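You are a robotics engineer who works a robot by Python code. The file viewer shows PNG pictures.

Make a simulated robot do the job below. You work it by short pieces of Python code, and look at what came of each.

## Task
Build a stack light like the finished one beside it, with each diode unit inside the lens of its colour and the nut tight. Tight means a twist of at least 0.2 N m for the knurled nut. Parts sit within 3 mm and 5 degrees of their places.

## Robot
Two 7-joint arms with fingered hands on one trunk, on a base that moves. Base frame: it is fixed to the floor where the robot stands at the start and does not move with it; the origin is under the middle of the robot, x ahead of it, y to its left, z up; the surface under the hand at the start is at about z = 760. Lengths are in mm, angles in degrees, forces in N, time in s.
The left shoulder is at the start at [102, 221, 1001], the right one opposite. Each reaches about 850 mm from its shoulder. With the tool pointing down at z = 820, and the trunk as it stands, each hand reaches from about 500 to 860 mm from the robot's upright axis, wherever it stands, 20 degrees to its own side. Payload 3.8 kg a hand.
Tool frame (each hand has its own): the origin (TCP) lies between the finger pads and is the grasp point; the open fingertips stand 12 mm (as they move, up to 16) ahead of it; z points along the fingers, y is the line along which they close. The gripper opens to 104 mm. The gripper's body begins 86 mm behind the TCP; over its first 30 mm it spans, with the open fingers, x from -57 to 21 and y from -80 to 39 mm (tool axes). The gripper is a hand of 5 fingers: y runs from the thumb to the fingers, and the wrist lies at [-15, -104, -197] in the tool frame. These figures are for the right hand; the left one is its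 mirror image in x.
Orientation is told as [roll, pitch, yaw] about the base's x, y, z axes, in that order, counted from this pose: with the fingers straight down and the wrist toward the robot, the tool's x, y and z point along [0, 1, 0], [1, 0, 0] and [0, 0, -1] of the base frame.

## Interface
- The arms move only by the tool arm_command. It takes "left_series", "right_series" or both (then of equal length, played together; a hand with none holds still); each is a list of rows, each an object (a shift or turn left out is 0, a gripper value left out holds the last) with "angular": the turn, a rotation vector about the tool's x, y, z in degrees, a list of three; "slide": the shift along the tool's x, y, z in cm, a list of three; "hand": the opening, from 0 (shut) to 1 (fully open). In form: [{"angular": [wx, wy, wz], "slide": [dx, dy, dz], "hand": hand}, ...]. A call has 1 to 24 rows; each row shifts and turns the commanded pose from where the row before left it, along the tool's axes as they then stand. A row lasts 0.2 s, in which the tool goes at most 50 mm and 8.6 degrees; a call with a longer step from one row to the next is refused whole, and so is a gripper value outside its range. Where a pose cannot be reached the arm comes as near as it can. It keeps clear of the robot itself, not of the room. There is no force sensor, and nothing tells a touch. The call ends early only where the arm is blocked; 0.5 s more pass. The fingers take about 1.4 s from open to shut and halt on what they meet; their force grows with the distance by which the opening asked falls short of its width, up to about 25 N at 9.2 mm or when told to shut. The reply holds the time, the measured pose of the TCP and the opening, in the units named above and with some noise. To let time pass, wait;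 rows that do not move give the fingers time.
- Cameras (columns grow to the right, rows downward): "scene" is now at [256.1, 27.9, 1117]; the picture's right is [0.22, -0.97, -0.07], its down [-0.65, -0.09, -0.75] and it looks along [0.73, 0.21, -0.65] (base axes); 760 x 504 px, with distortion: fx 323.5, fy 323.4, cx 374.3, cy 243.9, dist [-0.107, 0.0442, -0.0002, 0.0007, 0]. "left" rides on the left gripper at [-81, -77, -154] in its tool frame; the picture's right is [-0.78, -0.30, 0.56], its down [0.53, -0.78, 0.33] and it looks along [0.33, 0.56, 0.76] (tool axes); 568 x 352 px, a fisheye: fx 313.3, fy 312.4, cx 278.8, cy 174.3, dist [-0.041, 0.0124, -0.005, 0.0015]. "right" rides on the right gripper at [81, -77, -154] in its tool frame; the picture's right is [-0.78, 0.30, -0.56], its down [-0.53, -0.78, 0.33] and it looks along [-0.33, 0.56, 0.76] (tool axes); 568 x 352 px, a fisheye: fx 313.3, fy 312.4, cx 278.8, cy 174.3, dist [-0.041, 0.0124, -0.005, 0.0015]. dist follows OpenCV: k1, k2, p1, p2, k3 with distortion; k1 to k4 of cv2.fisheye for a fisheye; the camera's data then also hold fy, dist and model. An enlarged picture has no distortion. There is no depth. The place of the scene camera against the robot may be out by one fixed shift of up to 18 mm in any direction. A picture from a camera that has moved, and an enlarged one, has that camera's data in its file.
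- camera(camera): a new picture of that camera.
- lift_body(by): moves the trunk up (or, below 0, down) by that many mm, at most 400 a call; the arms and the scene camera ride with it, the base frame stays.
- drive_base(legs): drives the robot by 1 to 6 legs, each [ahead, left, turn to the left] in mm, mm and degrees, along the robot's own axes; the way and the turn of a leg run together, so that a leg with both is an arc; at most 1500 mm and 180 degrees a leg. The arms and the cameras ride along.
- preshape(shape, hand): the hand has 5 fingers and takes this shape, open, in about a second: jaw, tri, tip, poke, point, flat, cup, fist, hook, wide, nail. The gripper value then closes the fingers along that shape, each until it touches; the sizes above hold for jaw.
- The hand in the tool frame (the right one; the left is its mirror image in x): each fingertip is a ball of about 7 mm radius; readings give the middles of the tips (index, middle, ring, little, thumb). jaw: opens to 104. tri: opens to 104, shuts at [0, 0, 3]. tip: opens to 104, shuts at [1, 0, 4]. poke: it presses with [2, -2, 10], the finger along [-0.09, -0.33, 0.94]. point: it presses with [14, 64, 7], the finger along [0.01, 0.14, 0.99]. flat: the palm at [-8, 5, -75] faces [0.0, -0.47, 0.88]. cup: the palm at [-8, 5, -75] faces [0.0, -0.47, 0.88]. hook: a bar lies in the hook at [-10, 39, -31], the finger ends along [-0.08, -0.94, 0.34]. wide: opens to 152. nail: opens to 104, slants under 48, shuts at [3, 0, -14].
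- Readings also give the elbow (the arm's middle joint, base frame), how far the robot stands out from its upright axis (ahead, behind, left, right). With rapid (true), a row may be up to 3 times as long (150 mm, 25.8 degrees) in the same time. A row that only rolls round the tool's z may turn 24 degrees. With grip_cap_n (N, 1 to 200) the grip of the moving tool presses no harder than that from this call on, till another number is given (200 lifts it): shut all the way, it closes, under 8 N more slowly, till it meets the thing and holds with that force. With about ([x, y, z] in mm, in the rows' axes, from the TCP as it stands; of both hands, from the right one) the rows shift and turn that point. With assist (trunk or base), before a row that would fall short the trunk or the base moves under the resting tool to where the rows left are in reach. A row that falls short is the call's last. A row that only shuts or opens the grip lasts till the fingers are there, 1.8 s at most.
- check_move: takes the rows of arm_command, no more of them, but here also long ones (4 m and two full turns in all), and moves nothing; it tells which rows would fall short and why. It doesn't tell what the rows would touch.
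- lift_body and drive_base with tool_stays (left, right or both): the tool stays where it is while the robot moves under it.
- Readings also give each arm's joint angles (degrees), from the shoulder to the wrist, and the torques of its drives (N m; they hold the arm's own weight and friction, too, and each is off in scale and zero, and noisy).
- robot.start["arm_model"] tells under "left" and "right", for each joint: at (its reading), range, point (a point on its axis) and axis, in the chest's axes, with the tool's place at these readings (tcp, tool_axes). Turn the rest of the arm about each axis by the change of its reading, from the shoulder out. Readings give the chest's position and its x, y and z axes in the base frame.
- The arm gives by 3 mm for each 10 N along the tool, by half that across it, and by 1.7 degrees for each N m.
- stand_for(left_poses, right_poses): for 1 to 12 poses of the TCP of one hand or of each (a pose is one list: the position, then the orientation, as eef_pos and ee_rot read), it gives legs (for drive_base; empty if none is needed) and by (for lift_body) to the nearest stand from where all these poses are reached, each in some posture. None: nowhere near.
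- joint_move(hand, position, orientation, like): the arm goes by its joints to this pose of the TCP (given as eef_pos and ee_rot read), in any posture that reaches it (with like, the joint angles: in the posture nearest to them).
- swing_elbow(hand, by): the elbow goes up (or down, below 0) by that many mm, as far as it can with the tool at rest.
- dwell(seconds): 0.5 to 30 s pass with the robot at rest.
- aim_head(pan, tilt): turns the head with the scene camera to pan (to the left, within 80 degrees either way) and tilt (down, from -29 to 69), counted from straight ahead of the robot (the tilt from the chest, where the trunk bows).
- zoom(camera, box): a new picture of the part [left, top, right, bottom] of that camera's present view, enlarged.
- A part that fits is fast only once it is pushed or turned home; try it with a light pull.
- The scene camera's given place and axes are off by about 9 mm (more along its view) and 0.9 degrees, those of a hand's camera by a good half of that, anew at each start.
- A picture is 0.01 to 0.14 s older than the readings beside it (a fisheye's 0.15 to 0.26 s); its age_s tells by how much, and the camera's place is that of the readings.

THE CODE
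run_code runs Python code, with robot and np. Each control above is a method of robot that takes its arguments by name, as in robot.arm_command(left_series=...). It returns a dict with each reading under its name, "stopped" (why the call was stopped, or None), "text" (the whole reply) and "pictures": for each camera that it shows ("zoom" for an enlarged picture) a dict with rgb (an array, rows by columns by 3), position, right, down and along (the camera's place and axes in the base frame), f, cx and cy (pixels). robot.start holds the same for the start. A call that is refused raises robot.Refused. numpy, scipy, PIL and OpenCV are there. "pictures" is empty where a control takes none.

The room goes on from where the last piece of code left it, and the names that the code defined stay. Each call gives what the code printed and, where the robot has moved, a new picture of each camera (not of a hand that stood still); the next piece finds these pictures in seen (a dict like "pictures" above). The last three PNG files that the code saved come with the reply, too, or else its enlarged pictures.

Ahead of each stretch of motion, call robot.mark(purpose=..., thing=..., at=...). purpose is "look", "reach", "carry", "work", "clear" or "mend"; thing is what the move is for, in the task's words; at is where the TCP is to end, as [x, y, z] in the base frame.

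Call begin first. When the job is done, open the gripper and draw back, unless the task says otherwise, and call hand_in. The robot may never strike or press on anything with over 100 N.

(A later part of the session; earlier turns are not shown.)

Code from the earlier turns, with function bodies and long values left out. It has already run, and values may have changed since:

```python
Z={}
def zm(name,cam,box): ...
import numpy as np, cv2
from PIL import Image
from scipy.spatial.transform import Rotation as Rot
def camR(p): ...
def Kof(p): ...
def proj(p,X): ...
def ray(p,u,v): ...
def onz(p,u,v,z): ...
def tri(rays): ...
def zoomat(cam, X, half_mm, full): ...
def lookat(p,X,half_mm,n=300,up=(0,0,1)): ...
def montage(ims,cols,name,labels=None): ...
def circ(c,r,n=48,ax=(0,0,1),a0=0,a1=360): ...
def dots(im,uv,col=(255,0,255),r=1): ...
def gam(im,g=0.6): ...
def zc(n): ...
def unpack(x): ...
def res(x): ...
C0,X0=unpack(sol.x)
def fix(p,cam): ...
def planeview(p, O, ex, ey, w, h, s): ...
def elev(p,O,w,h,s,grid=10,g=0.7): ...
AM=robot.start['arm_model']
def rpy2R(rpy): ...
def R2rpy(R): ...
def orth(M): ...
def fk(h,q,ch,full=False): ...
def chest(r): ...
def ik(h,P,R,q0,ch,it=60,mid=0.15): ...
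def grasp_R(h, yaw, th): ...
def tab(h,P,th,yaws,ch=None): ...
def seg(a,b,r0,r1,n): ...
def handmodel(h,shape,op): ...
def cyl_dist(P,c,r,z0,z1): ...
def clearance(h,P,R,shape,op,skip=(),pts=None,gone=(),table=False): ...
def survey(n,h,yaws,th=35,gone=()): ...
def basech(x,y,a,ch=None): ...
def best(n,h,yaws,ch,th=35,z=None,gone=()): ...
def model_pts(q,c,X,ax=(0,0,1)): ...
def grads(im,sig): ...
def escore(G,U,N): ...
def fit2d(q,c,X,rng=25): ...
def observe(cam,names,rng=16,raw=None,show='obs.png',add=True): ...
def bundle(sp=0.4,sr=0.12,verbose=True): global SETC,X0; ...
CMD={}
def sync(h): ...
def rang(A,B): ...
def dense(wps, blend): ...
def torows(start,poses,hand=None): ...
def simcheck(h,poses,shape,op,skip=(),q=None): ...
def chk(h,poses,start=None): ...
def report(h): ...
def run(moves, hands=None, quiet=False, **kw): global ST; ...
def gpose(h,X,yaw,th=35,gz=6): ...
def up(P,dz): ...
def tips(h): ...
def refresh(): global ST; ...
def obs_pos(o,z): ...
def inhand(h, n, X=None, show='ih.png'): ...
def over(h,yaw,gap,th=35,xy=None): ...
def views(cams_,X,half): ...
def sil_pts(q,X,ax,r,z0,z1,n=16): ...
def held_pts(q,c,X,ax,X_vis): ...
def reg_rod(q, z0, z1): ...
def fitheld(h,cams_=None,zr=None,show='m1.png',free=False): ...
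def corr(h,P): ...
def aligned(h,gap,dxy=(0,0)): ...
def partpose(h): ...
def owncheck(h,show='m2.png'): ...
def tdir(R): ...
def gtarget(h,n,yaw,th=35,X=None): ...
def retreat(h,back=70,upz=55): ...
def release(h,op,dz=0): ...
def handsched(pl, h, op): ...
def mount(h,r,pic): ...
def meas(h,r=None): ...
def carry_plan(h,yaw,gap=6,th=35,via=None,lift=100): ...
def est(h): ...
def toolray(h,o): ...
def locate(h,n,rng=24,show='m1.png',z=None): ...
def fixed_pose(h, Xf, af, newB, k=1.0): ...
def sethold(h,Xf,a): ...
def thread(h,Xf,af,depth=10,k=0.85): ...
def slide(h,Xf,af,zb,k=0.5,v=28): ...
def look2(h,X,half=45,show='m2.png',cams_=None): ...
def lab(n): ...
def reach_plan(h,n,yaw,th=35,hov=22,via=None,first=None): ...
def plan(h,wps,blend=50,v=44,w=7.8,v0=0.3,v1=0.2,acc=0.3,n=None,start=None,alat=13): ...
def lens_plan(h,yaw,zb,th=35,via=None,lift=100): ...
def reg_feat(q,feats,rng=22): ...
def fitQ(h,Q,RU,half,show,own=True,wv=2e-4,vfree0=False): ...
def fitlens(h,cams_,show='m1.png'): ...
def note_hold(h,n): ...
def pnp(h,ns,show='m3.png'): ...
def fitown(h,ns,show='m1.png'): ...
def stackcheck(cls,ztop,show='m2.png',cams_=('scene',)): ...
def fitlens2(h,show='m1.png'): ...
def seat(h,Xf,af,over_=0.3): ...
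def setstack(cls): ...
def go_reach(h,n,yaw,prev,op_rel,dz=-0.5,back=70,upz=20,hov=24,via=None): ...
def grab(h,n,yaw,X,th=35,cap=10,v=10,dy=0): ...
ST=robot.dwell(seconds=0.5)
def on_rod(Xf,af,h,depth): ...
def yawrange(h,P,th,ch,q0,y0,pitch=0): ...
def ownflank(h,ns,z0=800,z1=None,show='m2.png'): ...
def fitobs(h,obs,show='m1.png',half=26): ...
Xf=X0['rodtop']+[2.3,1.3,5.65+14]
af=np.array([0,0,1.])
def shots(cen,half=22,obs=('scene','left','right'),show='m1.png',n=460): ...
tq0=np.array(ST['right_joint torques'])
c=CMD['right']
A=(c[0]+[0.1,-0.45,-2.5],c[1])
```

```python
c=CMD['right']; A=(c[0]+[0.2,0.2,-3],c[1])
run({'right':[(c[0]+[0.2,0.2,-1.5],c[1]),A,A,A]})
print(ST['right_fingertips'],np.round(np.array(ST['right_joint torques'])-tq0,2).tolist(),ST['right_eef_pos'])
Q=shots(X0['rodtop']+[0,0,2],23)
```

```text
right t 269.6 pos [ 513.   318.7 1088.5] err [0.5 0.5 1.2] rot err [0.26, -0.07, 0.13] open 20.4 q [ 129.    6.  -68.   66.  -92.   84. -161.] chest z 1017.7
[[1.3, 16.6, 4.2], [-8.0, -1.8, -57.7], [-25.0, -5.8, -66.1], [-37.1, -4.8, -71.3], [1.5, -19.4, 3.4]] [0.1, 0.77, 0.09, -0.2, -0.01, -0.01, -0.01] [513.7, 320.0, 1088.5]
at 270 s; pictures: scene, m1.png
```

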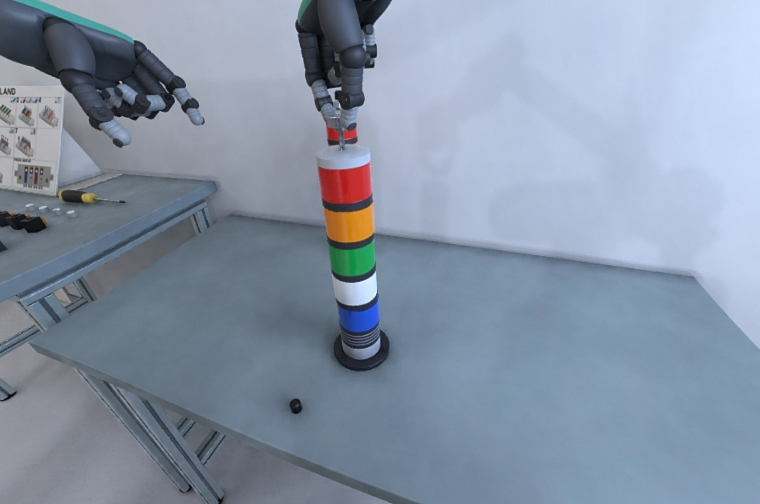

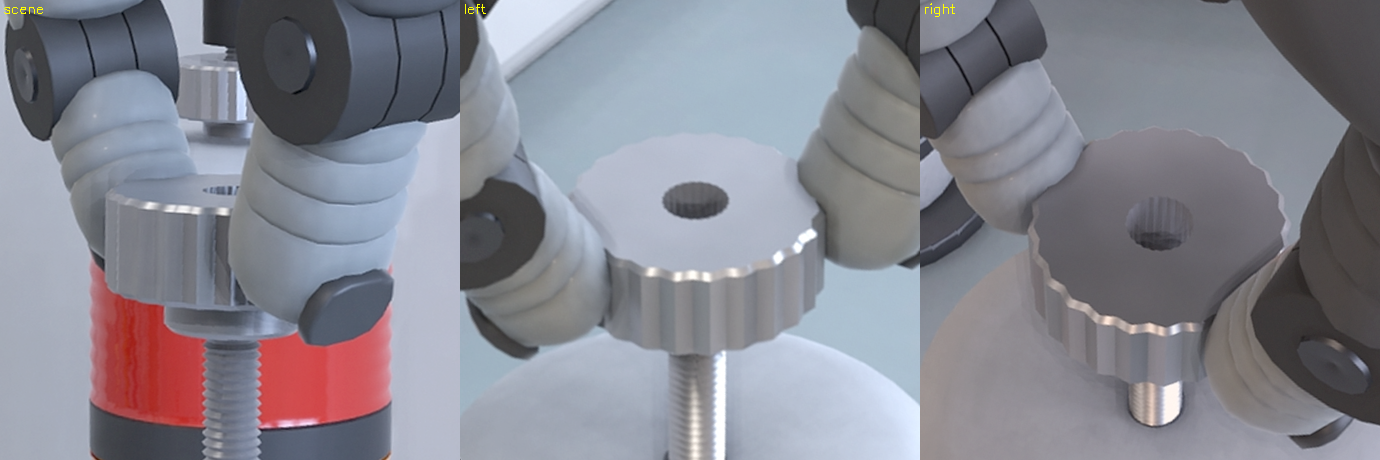

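```python
def nut_z(show=None):
    # height of the collar's lower edge, from the head camera
    RT=X0['rodtop']; cen=np.r_[RT[:2],1072]; V=views(['scene'],cen,30); q=lookat(V['scene'],cen,24,480)
    G=grads(q['rgb'],1.0); d=q['position']-cen; a0=np.degrees(np.arctan2(d[1],d[0])); best=None
    zs=np.arange(1054,1082,0.05); sc=[]
    def pts(z):
        U=[];N=[]
        for r,dz,a,b in ((7,0,-80,-30),(7,0,-25,10),(12.8,4,-80,-35),(12.6,13.9,-80,-10)):
            t=np.radians(a0+np.linspace(a,b,14)); C=np.c_[RT[0]+r*np.cos(t),RT[1]+r*np.sin(t),np.full(14,z+dz)]
            uv=proj(q,C); tt=np.gradient(uv,axis=0); tt/=np.linalg.norm(tt,axis=1)[:,None]; U.append(uv); N.append(np.c_[tt[:,1],-tt[:,0]])
        return np.vstack(U),np.vstack(N)
    sc=[escore(G,*pts(z)) for z in zs]; z=zs[int(np.argmax(sc))]
    im=dots(gam(q['rgb'],0.75).copy(),pts(z)[0],r=0.9)
    if show: Image.fromarray(im).save(show)
    return z,im
z,im=nut_z(); ims=[im]; print('start',z)
for k in range(3):
    c=CMD['right']; A=up(c,-4)
    run({'right':[up(c,-2),A,A,A]},quiet=True)
    z2,im=nut_z(); ims.append(im); print('nut bottom %.2f moved %.2f'%(z2,z2-z),ST['right_eef_pos'],np.round(np.array(ST['right_joint torques'])-tq0,2).tolist(),ST['right_fingertips'][0],ST['right_fingertips'][4])
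    stop=not(-5.3<z2-z<-2.8); z=z2
    if stop: break
montage(ims,4,'m1.png')
```

```text
start 1075.99999999998
nut bottom 1070.95 moved -5.05 [514.0, 319.5, 1084.9] [0.19, 0.35, 0.19, -0.4, 0.04, 0.01, -0.03] [1.3, 16.6, 4.2] [1.5, -19.4, 3.4]
nut bottom 1067.50 moved -3.45 [513.5, 319.7, 1082.2] [-0.33, 0.19, 0.28, -0.32, -0.01, -0.01, -0.02] [1.3, 16.6, 4.2] [1.5, -19.4, 3.4]
nut bottom 1063.75 moved -3.75 [513.8, 318.7, 1077.6] [-0.44, 0.07, -0.01, -0.53, -0.2, 0.01, -0.06] [1.3, 16.6, 4.2] [-0.2, -19.5, 2.3]
at 272 s; pictures: scene, right, m1.png
```

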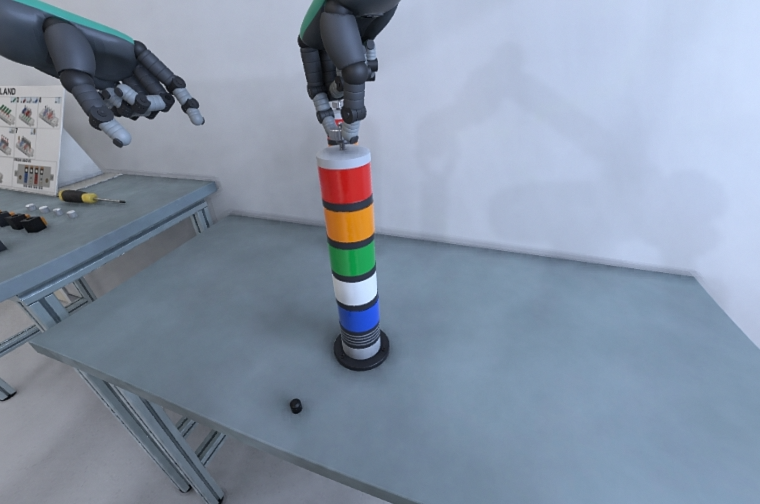

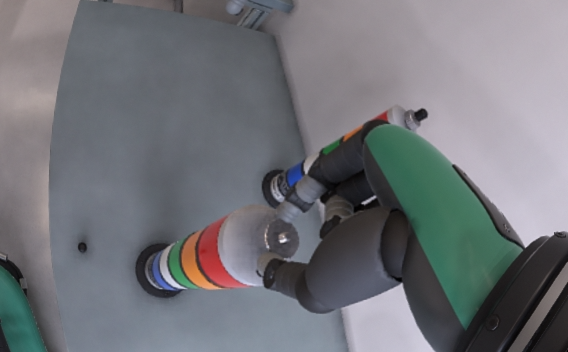

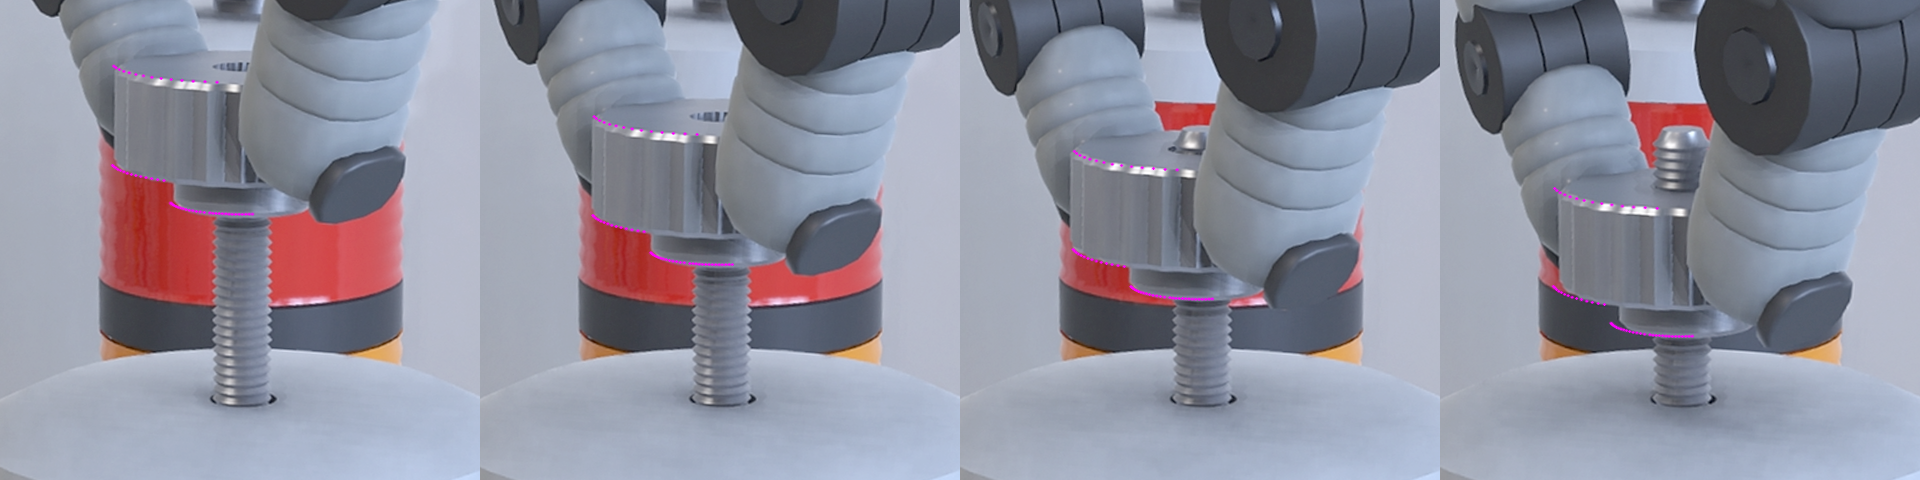

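```python
ims=[]
for k in range(3):
    c=CMD['right']; A=up(c,-3)
    run({'right':[up(c,-1.5),A,A,A]},quiet=True)
    z2,im=nut_z(); ims.append(im); print('nut bottom %.2f moved %.2f'%(z2,z2-z),ST['right_eef_pos'],est('right')[0],np.round(np.array(ST['right_joint torques'])-tq0,2).tolist(),ST['right_fingertips'][0],ST['right_fingertips'][4])
    stop=not(-4.3<z2-z<-1.9); z=z2
    if stop: break
montage(ims,3,'m1.png')
```

```text
nut bottom 1061.15 moved -2.60 [513.7, 319.9, 1073.9] [ 512.7  318.4 1072.3] [-0.03, -0.14, 0.27, -0.37, -0.03, 0.03, -0.03] [1.3, 16.6, 4.2] [-0.2, -19.5, 2.3]
nut bottom 1059.30 moved -1.85 [515.0, 319.5, 1072.3] [ 512.7  318.4 1069.3] [-0.87, -0.28, -0.88, -0.28, -0.08, 0.36, -0.07] [1.0, 15.4, 3.9] [-0.6, -20.7, 3.1]
at 274 s; pictures: scene, right, m1.png
```

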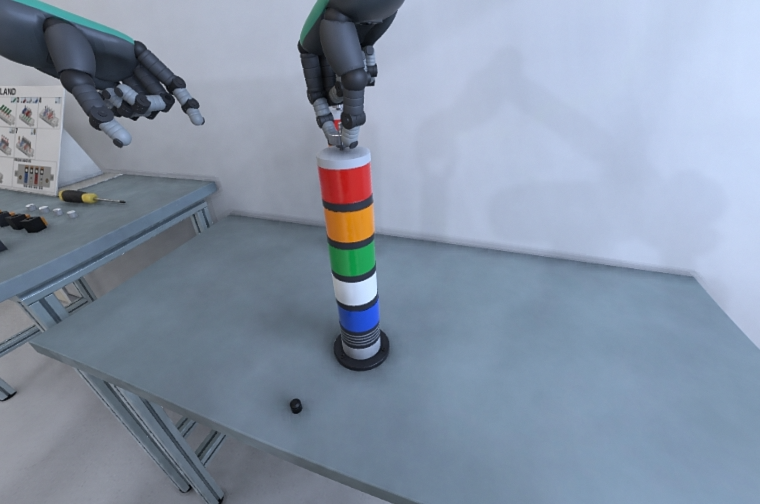

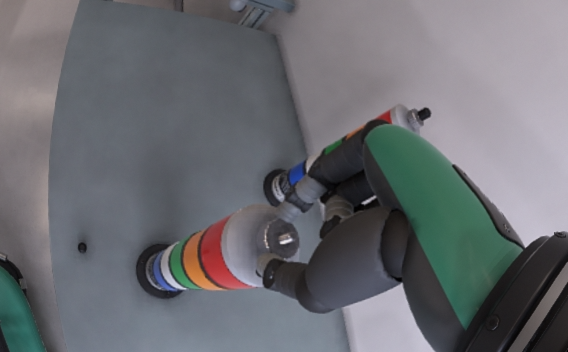

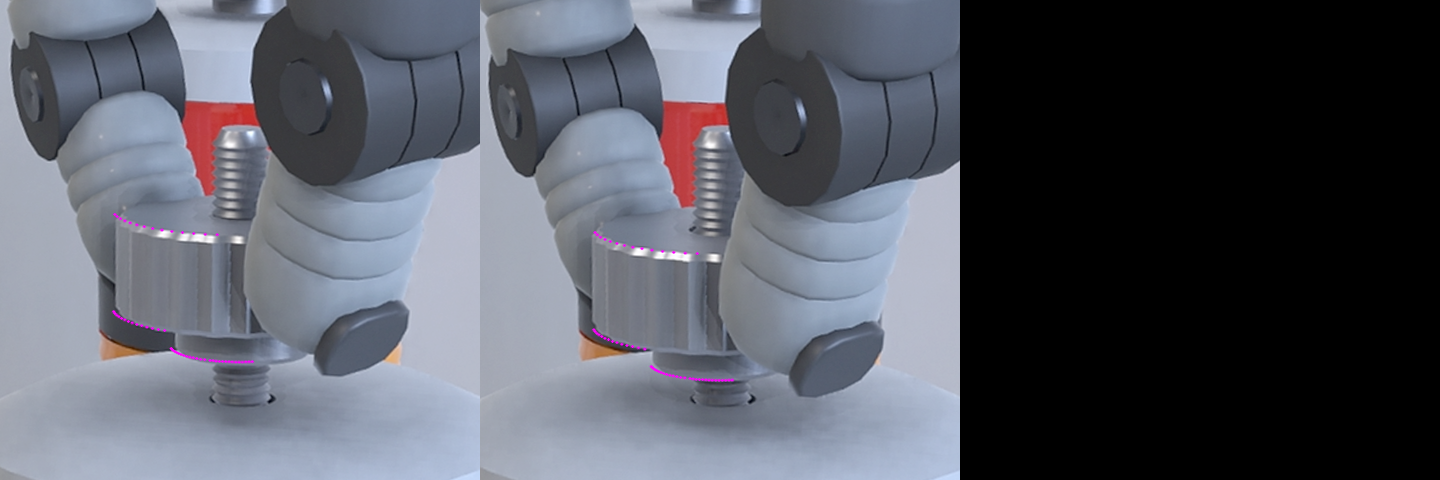

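```python
S=X0['samp']; RT=X0['rodtop']; ims=[]
for X_ in (S,RT):
    cen=np.r_[X_[:2],1062]; V=views(['left'],cen,55); ims.append(elev(V['left'],cen,70,80,7,5))
cen=np.r_[S[:2],1062]
ims.append(elev(fix(dict(Z['s_top']),'scene'),cen,70,80,7,5))
cen=np.r_[RT[:2],1062]; V=views(['scene'],cen,55); ims.append(elev(V['scene'],cen,70,80,7,5))
montage(ims,4,'m1.png',['sample left','mine left','sample scene (start)','mine scene'])
```

```text
at 274 s; pictures: m1.png
```

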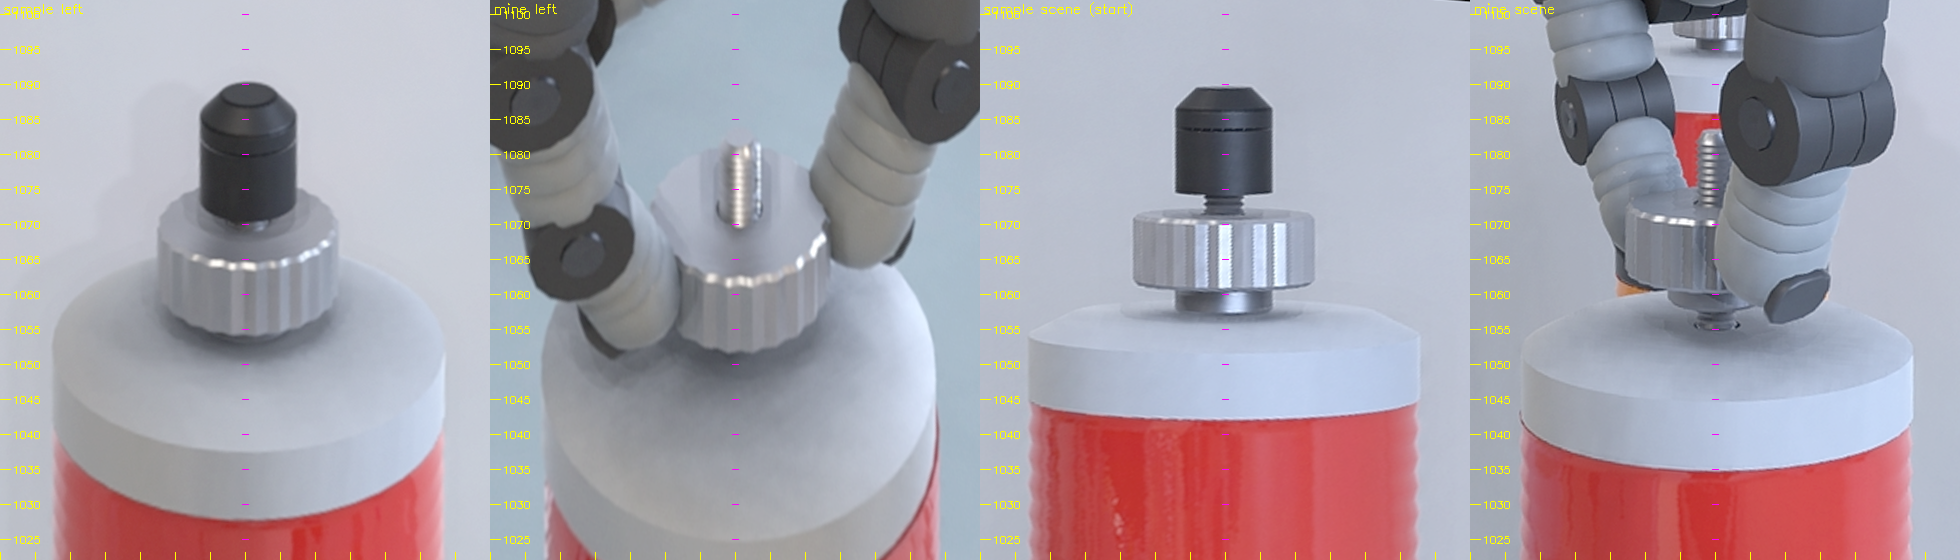

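```python
NOFF=np.array([-0.3,-1.65,0])
c=CMD['right']; PIV=c[0]+c[1]@NOFF; RB=c[1].copy(); YB=52.
def npose(y,z):
    R=Rot.from_euler('z',y-YB,degrees=True).as_matrix()@RB
    p=PIV-R@NOFF; p[2]=z; return (p,R)
def ease(y0,y1,vmax=16):
    n=int(np.ceil(abs(y1-y0)/vmax*1.25)); t=np.linspace(0,1,n+1)[1:]
    a=0.2; v=1/(1-a); s=np.where(t<a,v*t*t/(2*a),np.where(t>1-a,1-v*(1-t)**2/(2*a),v*(t-a/2)))
    return y0+(y1-y0)*s,s
ZN=c[0][2]; print(PIV,ZN)
ys,s=ease(52,-30,14)
robot.mark(purpose='work',thing='knurled nut: screw it down',at=PIV.tolist())
pl=[npose(y,ZN-0.2*k) for y,k in zip(ys,s)]; ZN-=0.2
run({'right':pl+[pl[-1]]})
print(ST['right_fingertips'],ST['right_joint torques'],ST['right_eef_pos'],est('right')[0])
z2,im=nut_z(); print(z2,z2-z)
Q=shots(np.r_[RT[:2],1068],26)
Image.fromarray(im).save('m2.png')
```

```text
[ 511.7  316.7 1069.3] 1069.3063443605777
right t 276.3 pos [ 515.6  316.3 1072.5] err [2.3 0.1 3.4] rot err [-0.18, -0.14, -0.41] open 20.7 q [144. -17. -91.  44. -96. 110. -91.] chest z 1018.0
[[0.9, 16.4, 4.4], [-8.0, -1.8, -57.7], [-25.0, -5.8, -66.1], [-37.1, -4.8, -71.3], [1.1, -18.9, 2.8]] [13.76, 4.02, 3.56, -1.72, -0.34, 0.93, -0.21] [515.2, 317.9, 1073.6] [ 513.5  316.4 1069.1]
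1059.0499999999954 -0.24999999999977263
at 276 s; pictures: scene, right, m1.png, m2.png
```

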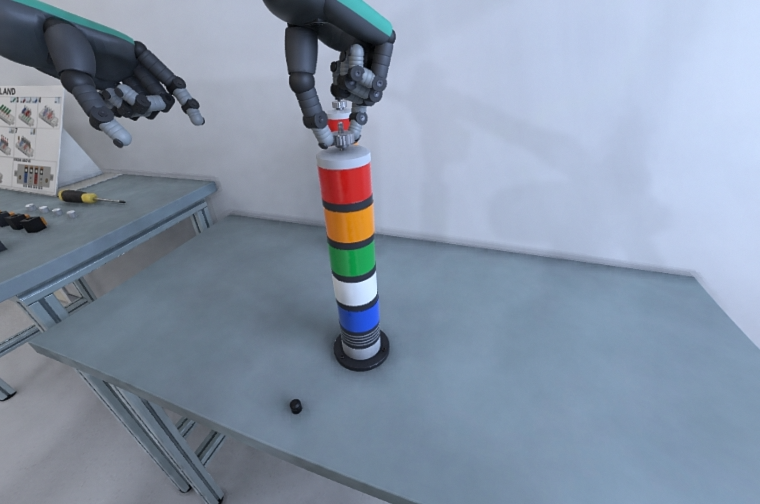

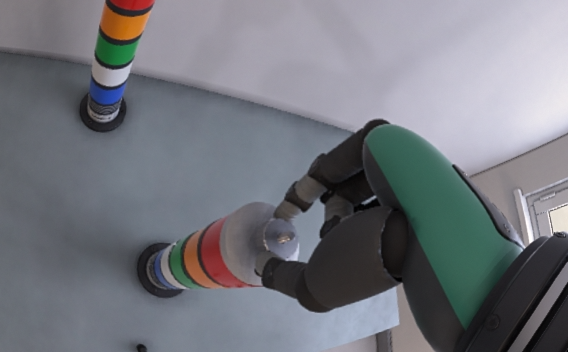

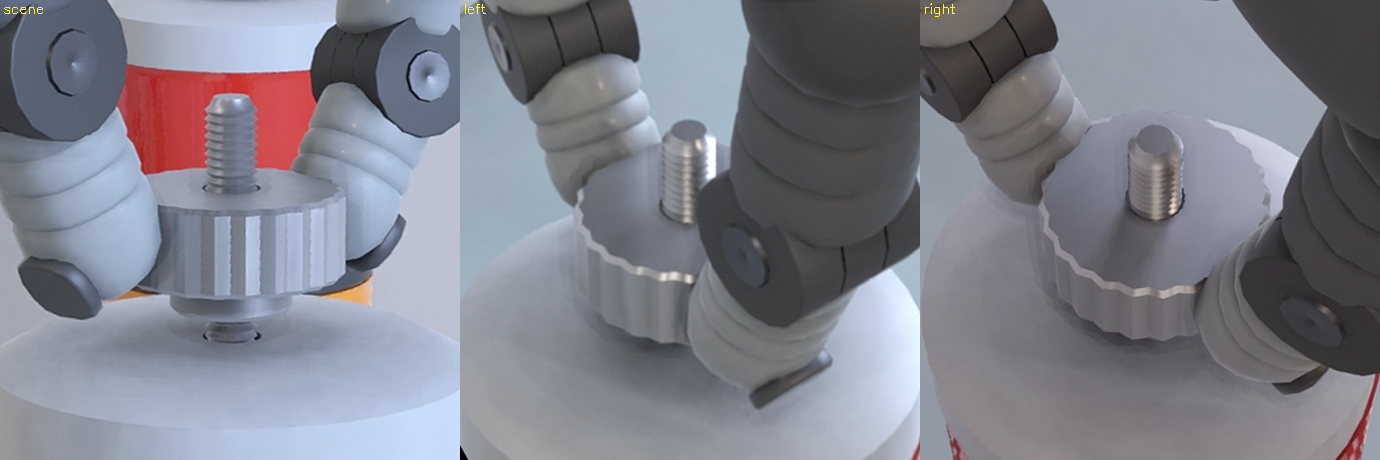

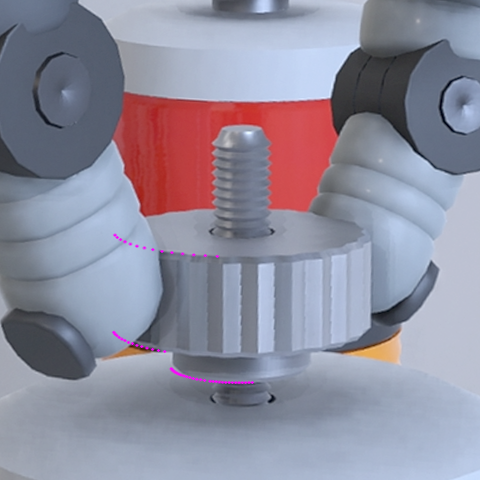

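```python
import inspect
Q=shots(np.r_[X0['rodtop'][:2],1070],40)
r=robot.camera(camera='scene'); Image.fromarray(r['pictures']['scene']['rgb']).save('m2.png')
print(CMD['right'][0], YB, RB)
print(X0['cap'], X0['rodtop'])
import sys
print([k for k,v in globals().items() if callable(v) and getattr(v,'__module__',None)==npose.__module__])
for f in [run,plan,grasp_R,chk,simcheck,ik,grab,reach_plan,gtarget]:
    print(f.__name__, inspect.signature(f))
```

```text
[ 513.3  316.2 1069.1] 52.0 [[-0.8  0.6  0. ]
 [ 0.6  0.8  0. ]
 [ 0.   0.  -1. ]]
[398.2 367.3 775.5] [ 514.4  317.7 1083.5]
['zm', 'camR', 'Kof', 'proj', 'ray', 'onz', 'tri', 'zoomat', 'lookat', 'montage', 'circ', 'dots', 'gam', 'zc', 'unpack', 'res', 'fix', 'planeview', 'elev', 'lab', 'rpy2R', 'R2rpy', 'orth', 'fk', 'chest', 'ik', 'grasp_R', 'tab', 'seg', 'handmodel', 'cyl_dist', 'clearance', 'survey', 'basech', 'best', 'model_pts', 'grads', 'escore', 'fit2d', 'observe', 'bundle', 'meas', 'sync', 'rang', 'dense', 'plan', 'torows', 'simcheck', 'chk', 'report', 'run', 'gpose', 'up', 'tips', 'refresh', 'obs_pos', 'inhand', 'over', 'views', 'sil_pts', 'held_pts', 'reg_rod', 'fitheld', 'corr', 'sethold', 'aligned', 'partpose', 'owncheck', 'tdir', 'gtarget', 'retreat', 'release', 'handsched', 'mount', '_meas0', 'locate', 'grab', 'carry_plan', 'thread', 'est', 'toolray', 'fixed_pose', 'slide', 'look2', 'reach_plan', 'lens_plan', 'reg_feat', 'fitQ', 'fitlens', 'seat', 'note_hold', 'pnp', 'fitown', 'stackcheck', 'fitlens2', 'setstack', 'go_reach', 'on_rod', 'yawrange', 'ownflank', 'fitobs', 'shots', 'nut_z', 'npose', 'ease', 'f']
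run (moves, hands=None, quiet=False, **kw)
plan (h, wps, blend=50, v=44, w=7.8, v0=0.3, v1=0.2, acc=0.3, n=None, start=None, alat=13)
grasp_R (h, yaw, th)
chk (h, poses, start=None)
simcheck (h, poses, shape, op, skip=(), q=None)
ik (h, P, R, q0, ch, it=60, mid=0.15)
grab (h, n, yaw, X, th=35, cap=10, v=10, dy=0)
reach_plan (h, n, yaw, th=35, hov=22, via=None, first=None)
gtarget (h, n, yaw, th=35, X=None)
at 276 s; pictures: m1.png, m2.png
```

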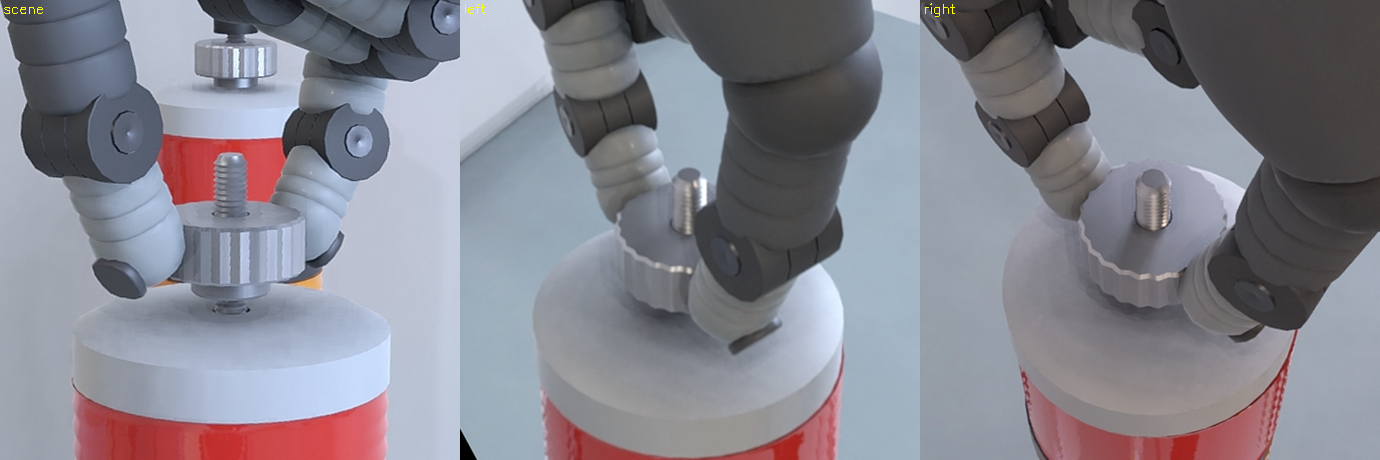

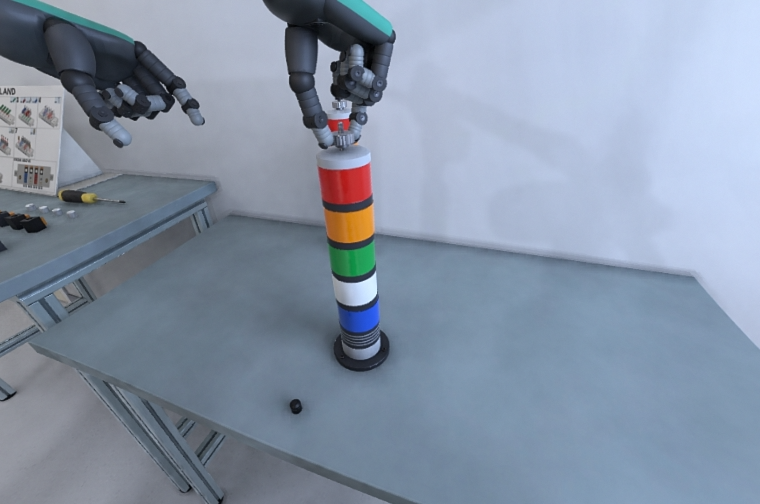

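```python
Y0,Y1=55.0,-30.0
NZ=1059.05; YCUR=-30.0; LOG=[]
def stroke_poses(nz,y0=Y0,y1=Y1,vb=21,vf=19,dz=11.8):
    P=[];H=[]
    p0=CMD['right'] if not _acc else _acc[-1]
    P.append(p0);H.append(0.35)
    ys,s=ease(YCUR,y0,vb)
    for y,t in zip(ys,s): P.append(npose(y,p0[0][2]+(nz+dz-p0[0][2])*t));H.append(0.35)
    P.append(P[-1]);H.append(0.0)
    ys,s=ease(y0,y1,vf)
    for y,t in zip(ys,s): P.append(npose(y,nz+dz-(y0-y1)/360*t));H.append(0.0)
    return P,H
_acc=[]
P,H=stroke_poses(NZ)
print(len(P)); 
rows=torows('right',P) if len(inspect.signature(torows).parameters)>=2 else None
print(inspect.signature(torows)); print(rows)
print(chk('right',P))
```

```text
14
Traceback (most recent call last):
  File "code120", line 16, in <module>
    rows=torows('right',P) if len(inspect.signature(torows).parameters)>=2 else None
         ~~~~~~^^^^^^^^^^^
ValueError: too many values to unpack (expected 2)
at 276 s; pictures: none, as the robot has not moved
```

```python
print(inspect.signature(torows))
import dis
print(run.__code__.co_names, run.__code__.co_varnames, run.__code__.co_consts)
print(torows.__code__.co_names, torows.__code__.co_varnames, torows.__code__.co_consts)
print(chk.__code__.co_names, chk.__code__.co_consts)
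print(chk('right',P))
```

```text
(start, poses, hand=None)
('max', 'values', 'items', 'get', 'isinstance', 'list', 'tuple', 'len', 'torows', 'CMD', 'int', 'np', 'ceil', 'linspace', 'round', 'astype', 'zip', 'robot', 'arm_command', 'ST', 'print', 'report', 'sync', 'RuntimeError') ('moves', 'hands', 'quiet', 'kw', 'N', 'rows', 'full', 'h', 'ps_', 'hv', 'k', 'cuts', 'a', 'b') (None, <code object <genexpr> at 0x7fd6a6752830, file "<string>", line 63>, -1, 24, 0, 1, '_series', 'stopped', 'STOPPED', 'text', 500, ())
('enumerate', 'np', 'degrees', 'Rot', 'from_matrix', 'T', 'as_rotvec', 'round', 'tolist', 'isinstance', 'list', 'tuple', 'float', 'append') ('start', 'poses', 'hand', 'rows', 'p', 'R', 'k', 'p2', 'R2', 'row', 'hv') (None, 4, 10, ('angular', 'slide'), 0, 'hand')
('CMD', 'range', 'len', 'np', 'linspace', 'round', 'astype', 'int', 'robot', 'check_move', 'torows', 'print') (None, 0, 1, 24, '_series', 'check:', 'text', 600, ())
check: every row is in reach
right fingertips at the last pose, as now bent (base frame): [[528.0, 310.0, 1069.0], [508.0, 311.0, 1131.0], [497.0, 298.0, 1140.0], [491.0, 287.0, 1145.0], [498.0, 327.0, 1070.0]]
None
at 276 s; pictures: scene
```

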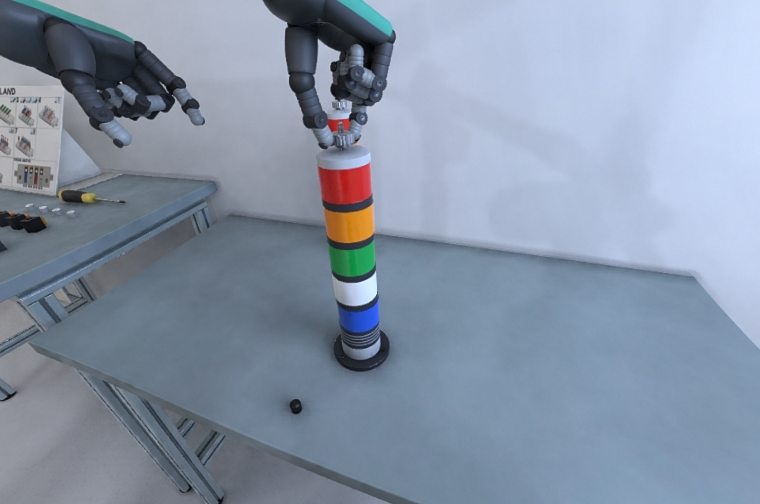

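```python
def stroke(nz,cap=10,**k):
    global YCUR
    P,H=stroke_poses(nz,**k)
    robot.mark(purpose='work',thing='knurled nut',at=[round(float(v),1) for v in P[-1][0]])
    run({'right':P},{'right':H},quiet=True,grip_cap_n=cap)
    YCUR=k.get('y1',Y1)
    print('t',ST['time_s'],'pos',ST['right_eef_pos'],'rot',ST['right_ee_rot'],'op',ST['right_opening'],'tq',ST['right_joint torques'],ST['stopped'])
try:
    stroke(NZ)
except robot.Refused as e:
    print('refused',e)
z,im=nut_z('m2.png'); print(z)
Q=shots(np.r_[X0['rodtop'][:2],1070],30)
```

```text
t 281.5 pos [515.0, 317.5, 1073.7] rot [0.3, 0.2, -30.0] op 21.4 tq [14.23, 4.08, 3.46, -2.6, -0.75, 1.05, -0.15] None
1058.7999999999956
at 281 s; pictures: scene, m2.png, m1.png
```

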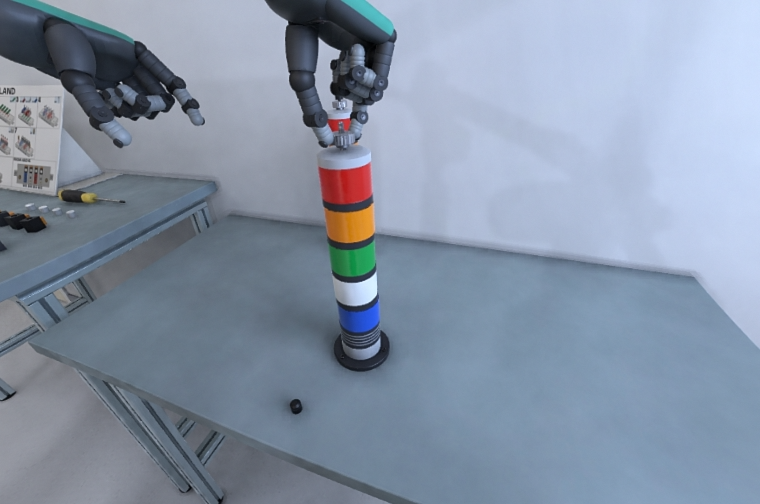

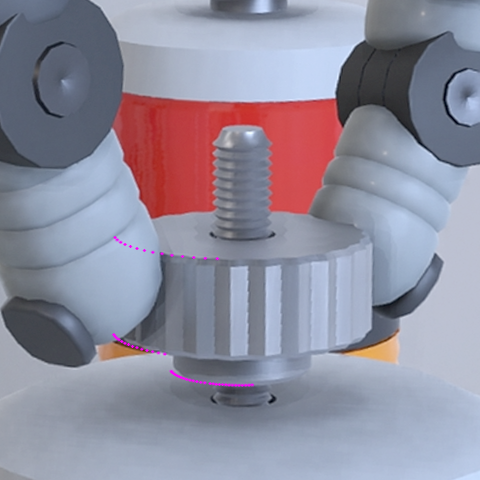

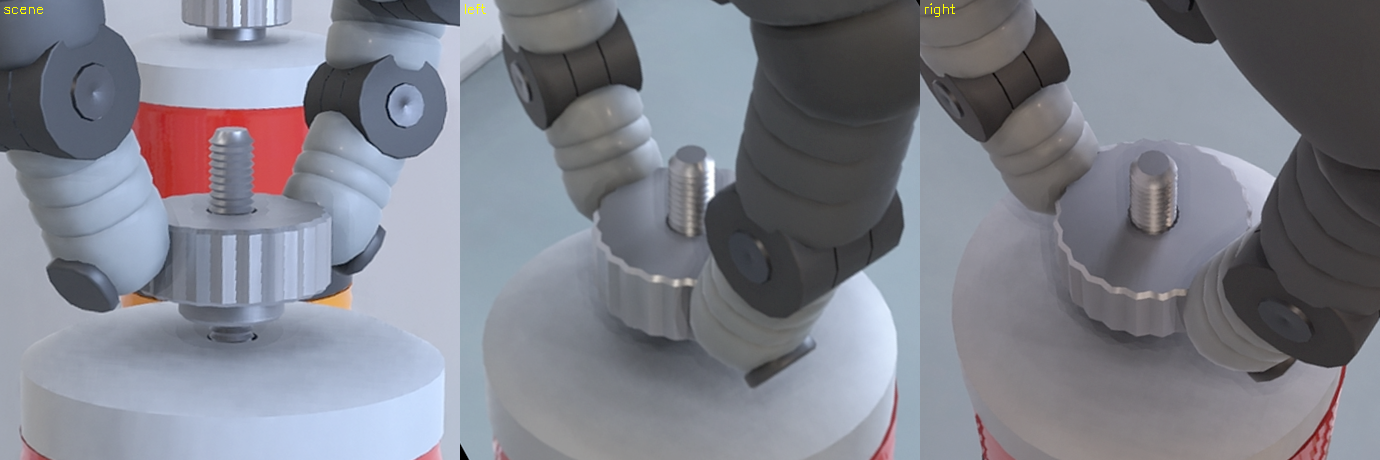

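```python
NZ=1058.8
for i in range(5):
    stroke(NZ); NZ-=(Y0-Y1)/360
z,im=nut_z('m2.png'); print(z,NZ)
Q=shots(np.r_[X0['rodtop'][:2],1070],30)
```

```text
t 286.7 pos [514.6, 317.1, 1073.8] rot [0.0, -0.3, -29.9] op 21.3 tq [15.02, 4.51, 3.52, -3.09, -0.93, 0.91, -0.13] None
t 292.0 pos [514.1, 317.5, 1072.5] rot [0.2, -0.1, -30.5] op 18.8 tq [14.4, 3.95, 4.14, -2.72, -0.57, 0.83, -0.09] None
t 297.0 pos [515.4, 318.7, 1072.2] rot [0.1, -0.1, -30.3] op 19.4 tq [14.34, 3.64, 4.35, -2.28, -0.38, 1.26, -0.27] None
t 302.5 pos [515.0, 319.0, 1072.6] rot [0.1, -0.2, -30.4] op 20.6 tq [14.28, 4.39, 3.91, -2.72, -0.56, 1.35, -0.19] None
t 307.7 pos [515.4, 318.9, 1072.3] rot [0.4, 0.0, -30.0] op 19.9 tq [13.97, 3.42, 4.12, -2.25, -0.11, 1.71, -0.31] None
1057.5999999999967 1057.6194444444445
at 308 s; pictures: scene, m2.png, m1.png
```

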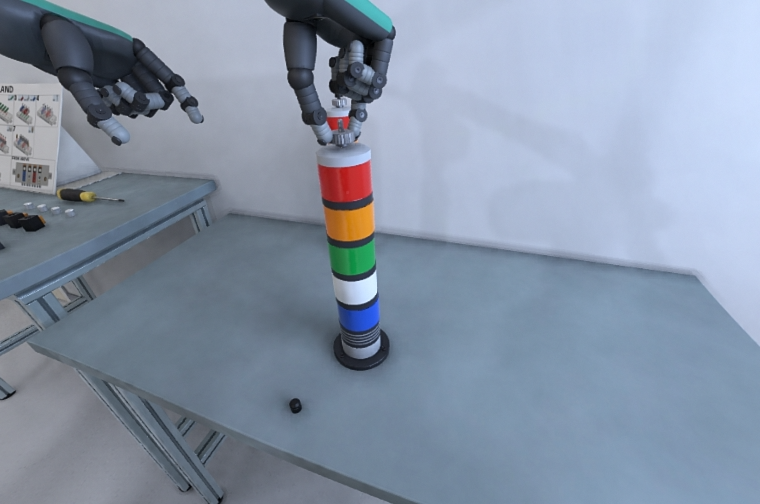

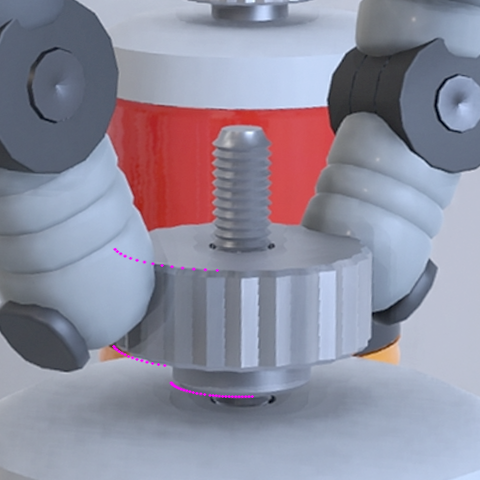

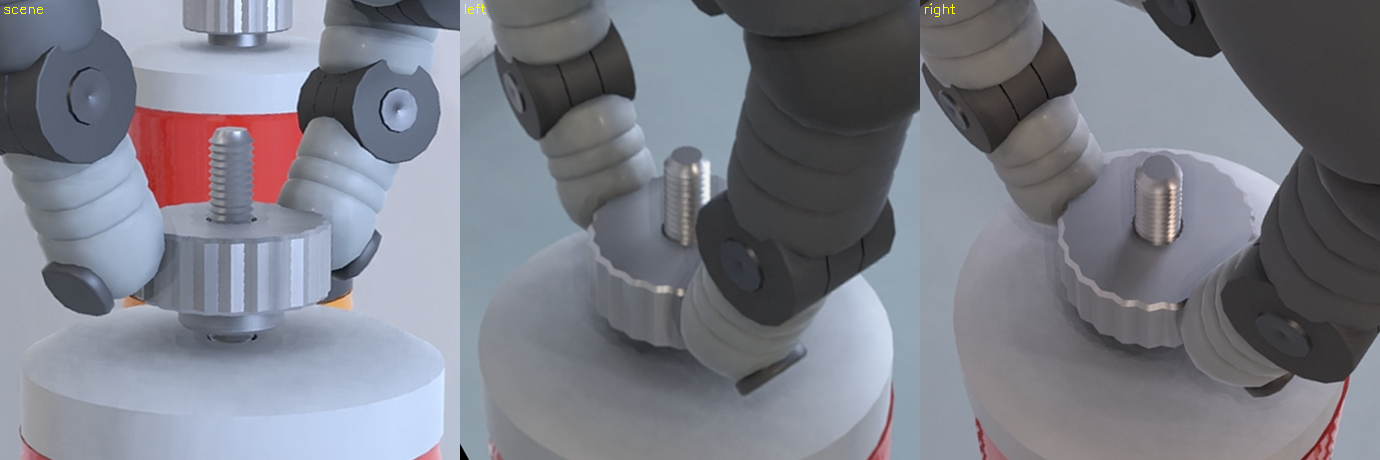

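```python
NZ=1057.6
for i in range(6):
    stroke(NZ); NZ-=(Y0-Y1)/360
z,im=nut_z('m2.png'); print(z,NZ)
Q=shots(np.r_[X0['rodtop'][:2],1070],30)
```

```text
t 313.1 pos [514.8, 317.9, 1073.3] rot [0.2, -0.2, -30.3] op 21.4 tq [13.93, 5.34, 3.28, -2.43, -0.53, 1.82, -0.3] None
t 318.5 pos [515.0, 317.7, 1073.2] rot [0.3, -0.1, -30.4] op 19.6 tq [14.69, 4.74, 3.42, -2.38, -0.64, 1.49, -0.32] None
t 323.9 pos [514.6, 320.0, 1072.8] rot [0.2, 0.0, -30.1] op 22.3 tq [14.74, 4.3, 4.09, -2.06, -0.21, 1.77, -0.35] None
t 329.4 pos [513.5, 319.9, 1074.2] rot [0.2, 0.0, -29.9] op 18.2 tq [14.0, 4.24, 3.37, -1.94, -0.23, 2.18, -0.39] None
t 334.7 pos [513.3, 319.1, 1074.5] rot [0.5, -0.2, -30.0] op 20.1 tq [13.66, 4.21, 2.89, -2.2, -0.36, 2.33, -0.38] None
t 340.0 pos [514.7, 319.7, 1074.1] rot [0.4, 0.1, -29.6] op 17.7 tq [13.09, 2.18, 3.76, -1.34, 0.7, 2.55, -0.57] None
1073.5499999999822 1056.1833333333334
at 340 s; pictures: scene, m2.png, m1.png
```

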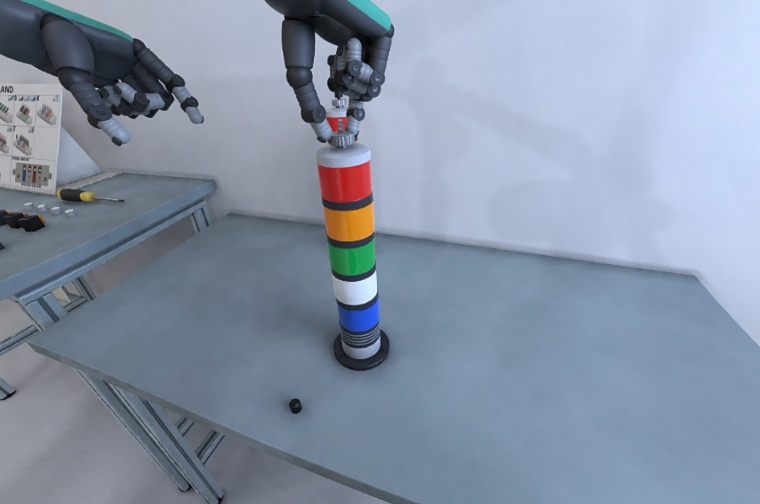

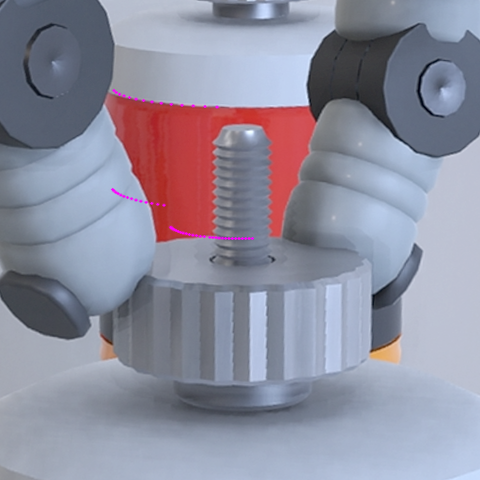

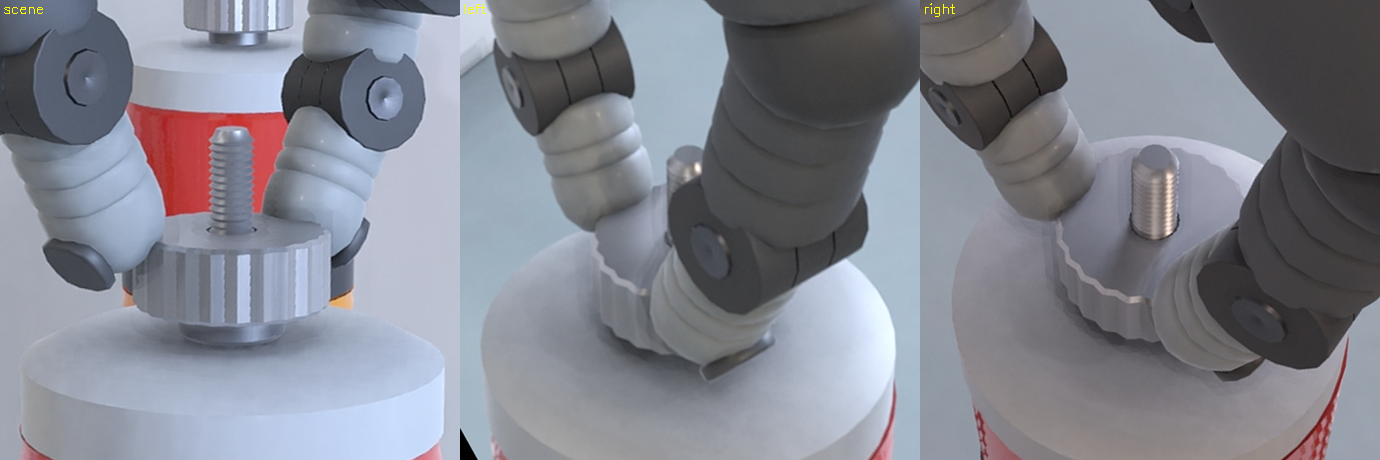

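```python
print(ST['text'][:2500])
print(CMD['right'][0])
print(AM['right']['range'])
print(np.round(AM['right']['axis'],2))
```

```text
time_s: 340.0
left_eef_pos: [472.1, 503.1, 1090.5]
left_ee_rot: [-35.0, -0.2, -5.0]
left_opening: 73.3
left_shape: tip
left_fingertips: [[0.4, 45.1, 3.8], [9.1, -3.5, -48.3], [24.1, -7.1, -56.0], [35.8, -8.0, -61.9], [0.5, -45.7, 2.8]]
left_joint angles: [118.5, 72.0, -60.8, 87.5, 115.1, -84.3, 25.1]
left_joint torques: [9.96, -1.44, 6.42, 0.36, 0.48, 1.05, 0.0]
left_elbow: [121.9, 656.8, 1036.6]
right_eef_pos: [514.7, 319.7, 1074.1]
right_ee_rot: [0.4, 0.1, -29.6]
right_opening: 17.7
right_shape: tip
right_fingertips: [[0.5, 17.2, 6.6], [-8.0, -2.1, -59.4], [-24.7, -5.1, -64.8], [-37.2, -6.6, -71.2], [4.0, -15.3, 2.2]]
right_joint angles: [146.4, -16.5, -93.6, 44.3, -92.3, 108.0, -90.8]
right_joint torques: [13.09, 2.18, 3.76, -1.34, 0.7, 2.55, -0.57]
right_elbow: [288.7, 68.7, 1170.1]
right joints allow a turn about the tool's z of: [0.0, -90.0]
trunk travel left (down, up): [-104.0, 353.0]
robot x, y, heading: [-35.8, 144.9, 6.1]
stands out: [610.0, 354.0, 555.0, 292.0]
chest position: [27.0, 152.7, 1017.6]
chest axes: [[0.9418, 0.0998, -0.3209], [-0.1057, 0.9944, -0.0011], [0.319, 0.0349, 0.9471]]
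head pan, tilt: [9.9, 12.9]
[ 513.3  316.2 1068. ]
[[-66.0, 170.0], [-23.0, 147.0], [-147.0, 147.0], [2.0, 144.0], [-164.0, 164.0], [-115.0, 115.0], [-172.0, 172.0]]
[[ 0.  -1.  -0. ]
 [ 0.8  0.  -0.6]
 [ 0.5 -0.5  0.7]
 [-0.8 -0.4  0.4]
 [-0.1  0.8  0.6]
 [-0.5  0.4 -0.8]
 [ 0.8  0.  -0.6]]
at 340 s; pictures: none, as the robot has not moved
```

```python
def nut_z(show=None,lo=1054,hi=1060):
    RT=X0['rodtop']; cen=np.r_[RT[:2],1068]; V=views(['scene'],cen,30); q=lookat(V['scene'],cen,24,480)
    G=grads(q['rgb'],1.0); d=q['position']-cen; a0=np.degrees(np.arctan2(d[1],d[0]))
    zs=np.arange(lo,hi,0.05)
    def pts(z):
        U=[];N=[]
        for r,dz,a,b in ((7,0,-80,-30),(7,0,-25,10),(12.8,4,-80,-35),(12.6,13.9,-80,-10)):
            t=np.radians(a0+np.linspace(a,b,14)); C=np.c_[RT[0]+r*np.cos(t),RT[1]+r*np.sin(t),np.full(14,z+dz)]
            uv=proj(q,C); tt=np.gradient(uv,axis=0); tt/=np.linalg.norm(tt,axis=1)[:,None]; U.append(uv); N.append(np.c_[tt[:,1],-tt[:,0]])
        return np.vstack(U),np.vstack(N)
    sc=[escore(G,*pts(z)) for z in zs]; z=zs[int(np.argmax(sc))]
    im=dots(gam(q['rgb'],0.75).copy(),pts(z)[0],r=0.9)
    if show: Image.fromarray(im).save(show)
    return z,im
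z,im=nut_z('m2.png'); print('nut',z)
def back(nz,y0=Y0,vb=21,dz=11.8,op=0.37):
    global YCUR
    p0=CMD['right']; P=[p0];H=[op]
    ys,s=ease(YCUR,y0,vb)
    for y,t in zip(ys,s): P.append(npose(y,p0[0][2]+(nz+dz-p0[0][2])*t));H.append(op)
    robot.mark(purpose='work',thing='knurled nut',at=[round(float(v),1) for v in P[-1][0]])
    run({'right':P},{'right':H},quiet=True); YCUR=y0; rep()
def rep():
    print('t',ST['time_s'],'err',np.round(np.array(ST['right_eef_pos'])-CMD['right'][0],1),'rot',ST['right_ee_rot'],'op',ST['right_opening'],'tips',ST['right_fingertips'][0],ST['right_fingertips'][4],'tq',ST['right_joint torques'],'q',ST['right_joint angles'],ST['stopped'])
back(z)
Q=shots(np.r_[X0['rodtop'][:2],1070],36)
```

```text
nut 1058.6999999999957
t 343.0 err [-3.2  0.5  5.4] rot [-0.2, 0.0, 55.1] op 39.4 tips [0.1, 26.9, 4.2] [-0.3, -27.5, 3.7] tq [15.14, -0.15, 6.55, -1.33, -0.54, -0.83, 0.0] q [131.5, 8.4, -74.7, 69.4, -85.0, 79.1, -162.8] None
at 343 s; pictures: scene, right, m2.png, m1.png
```

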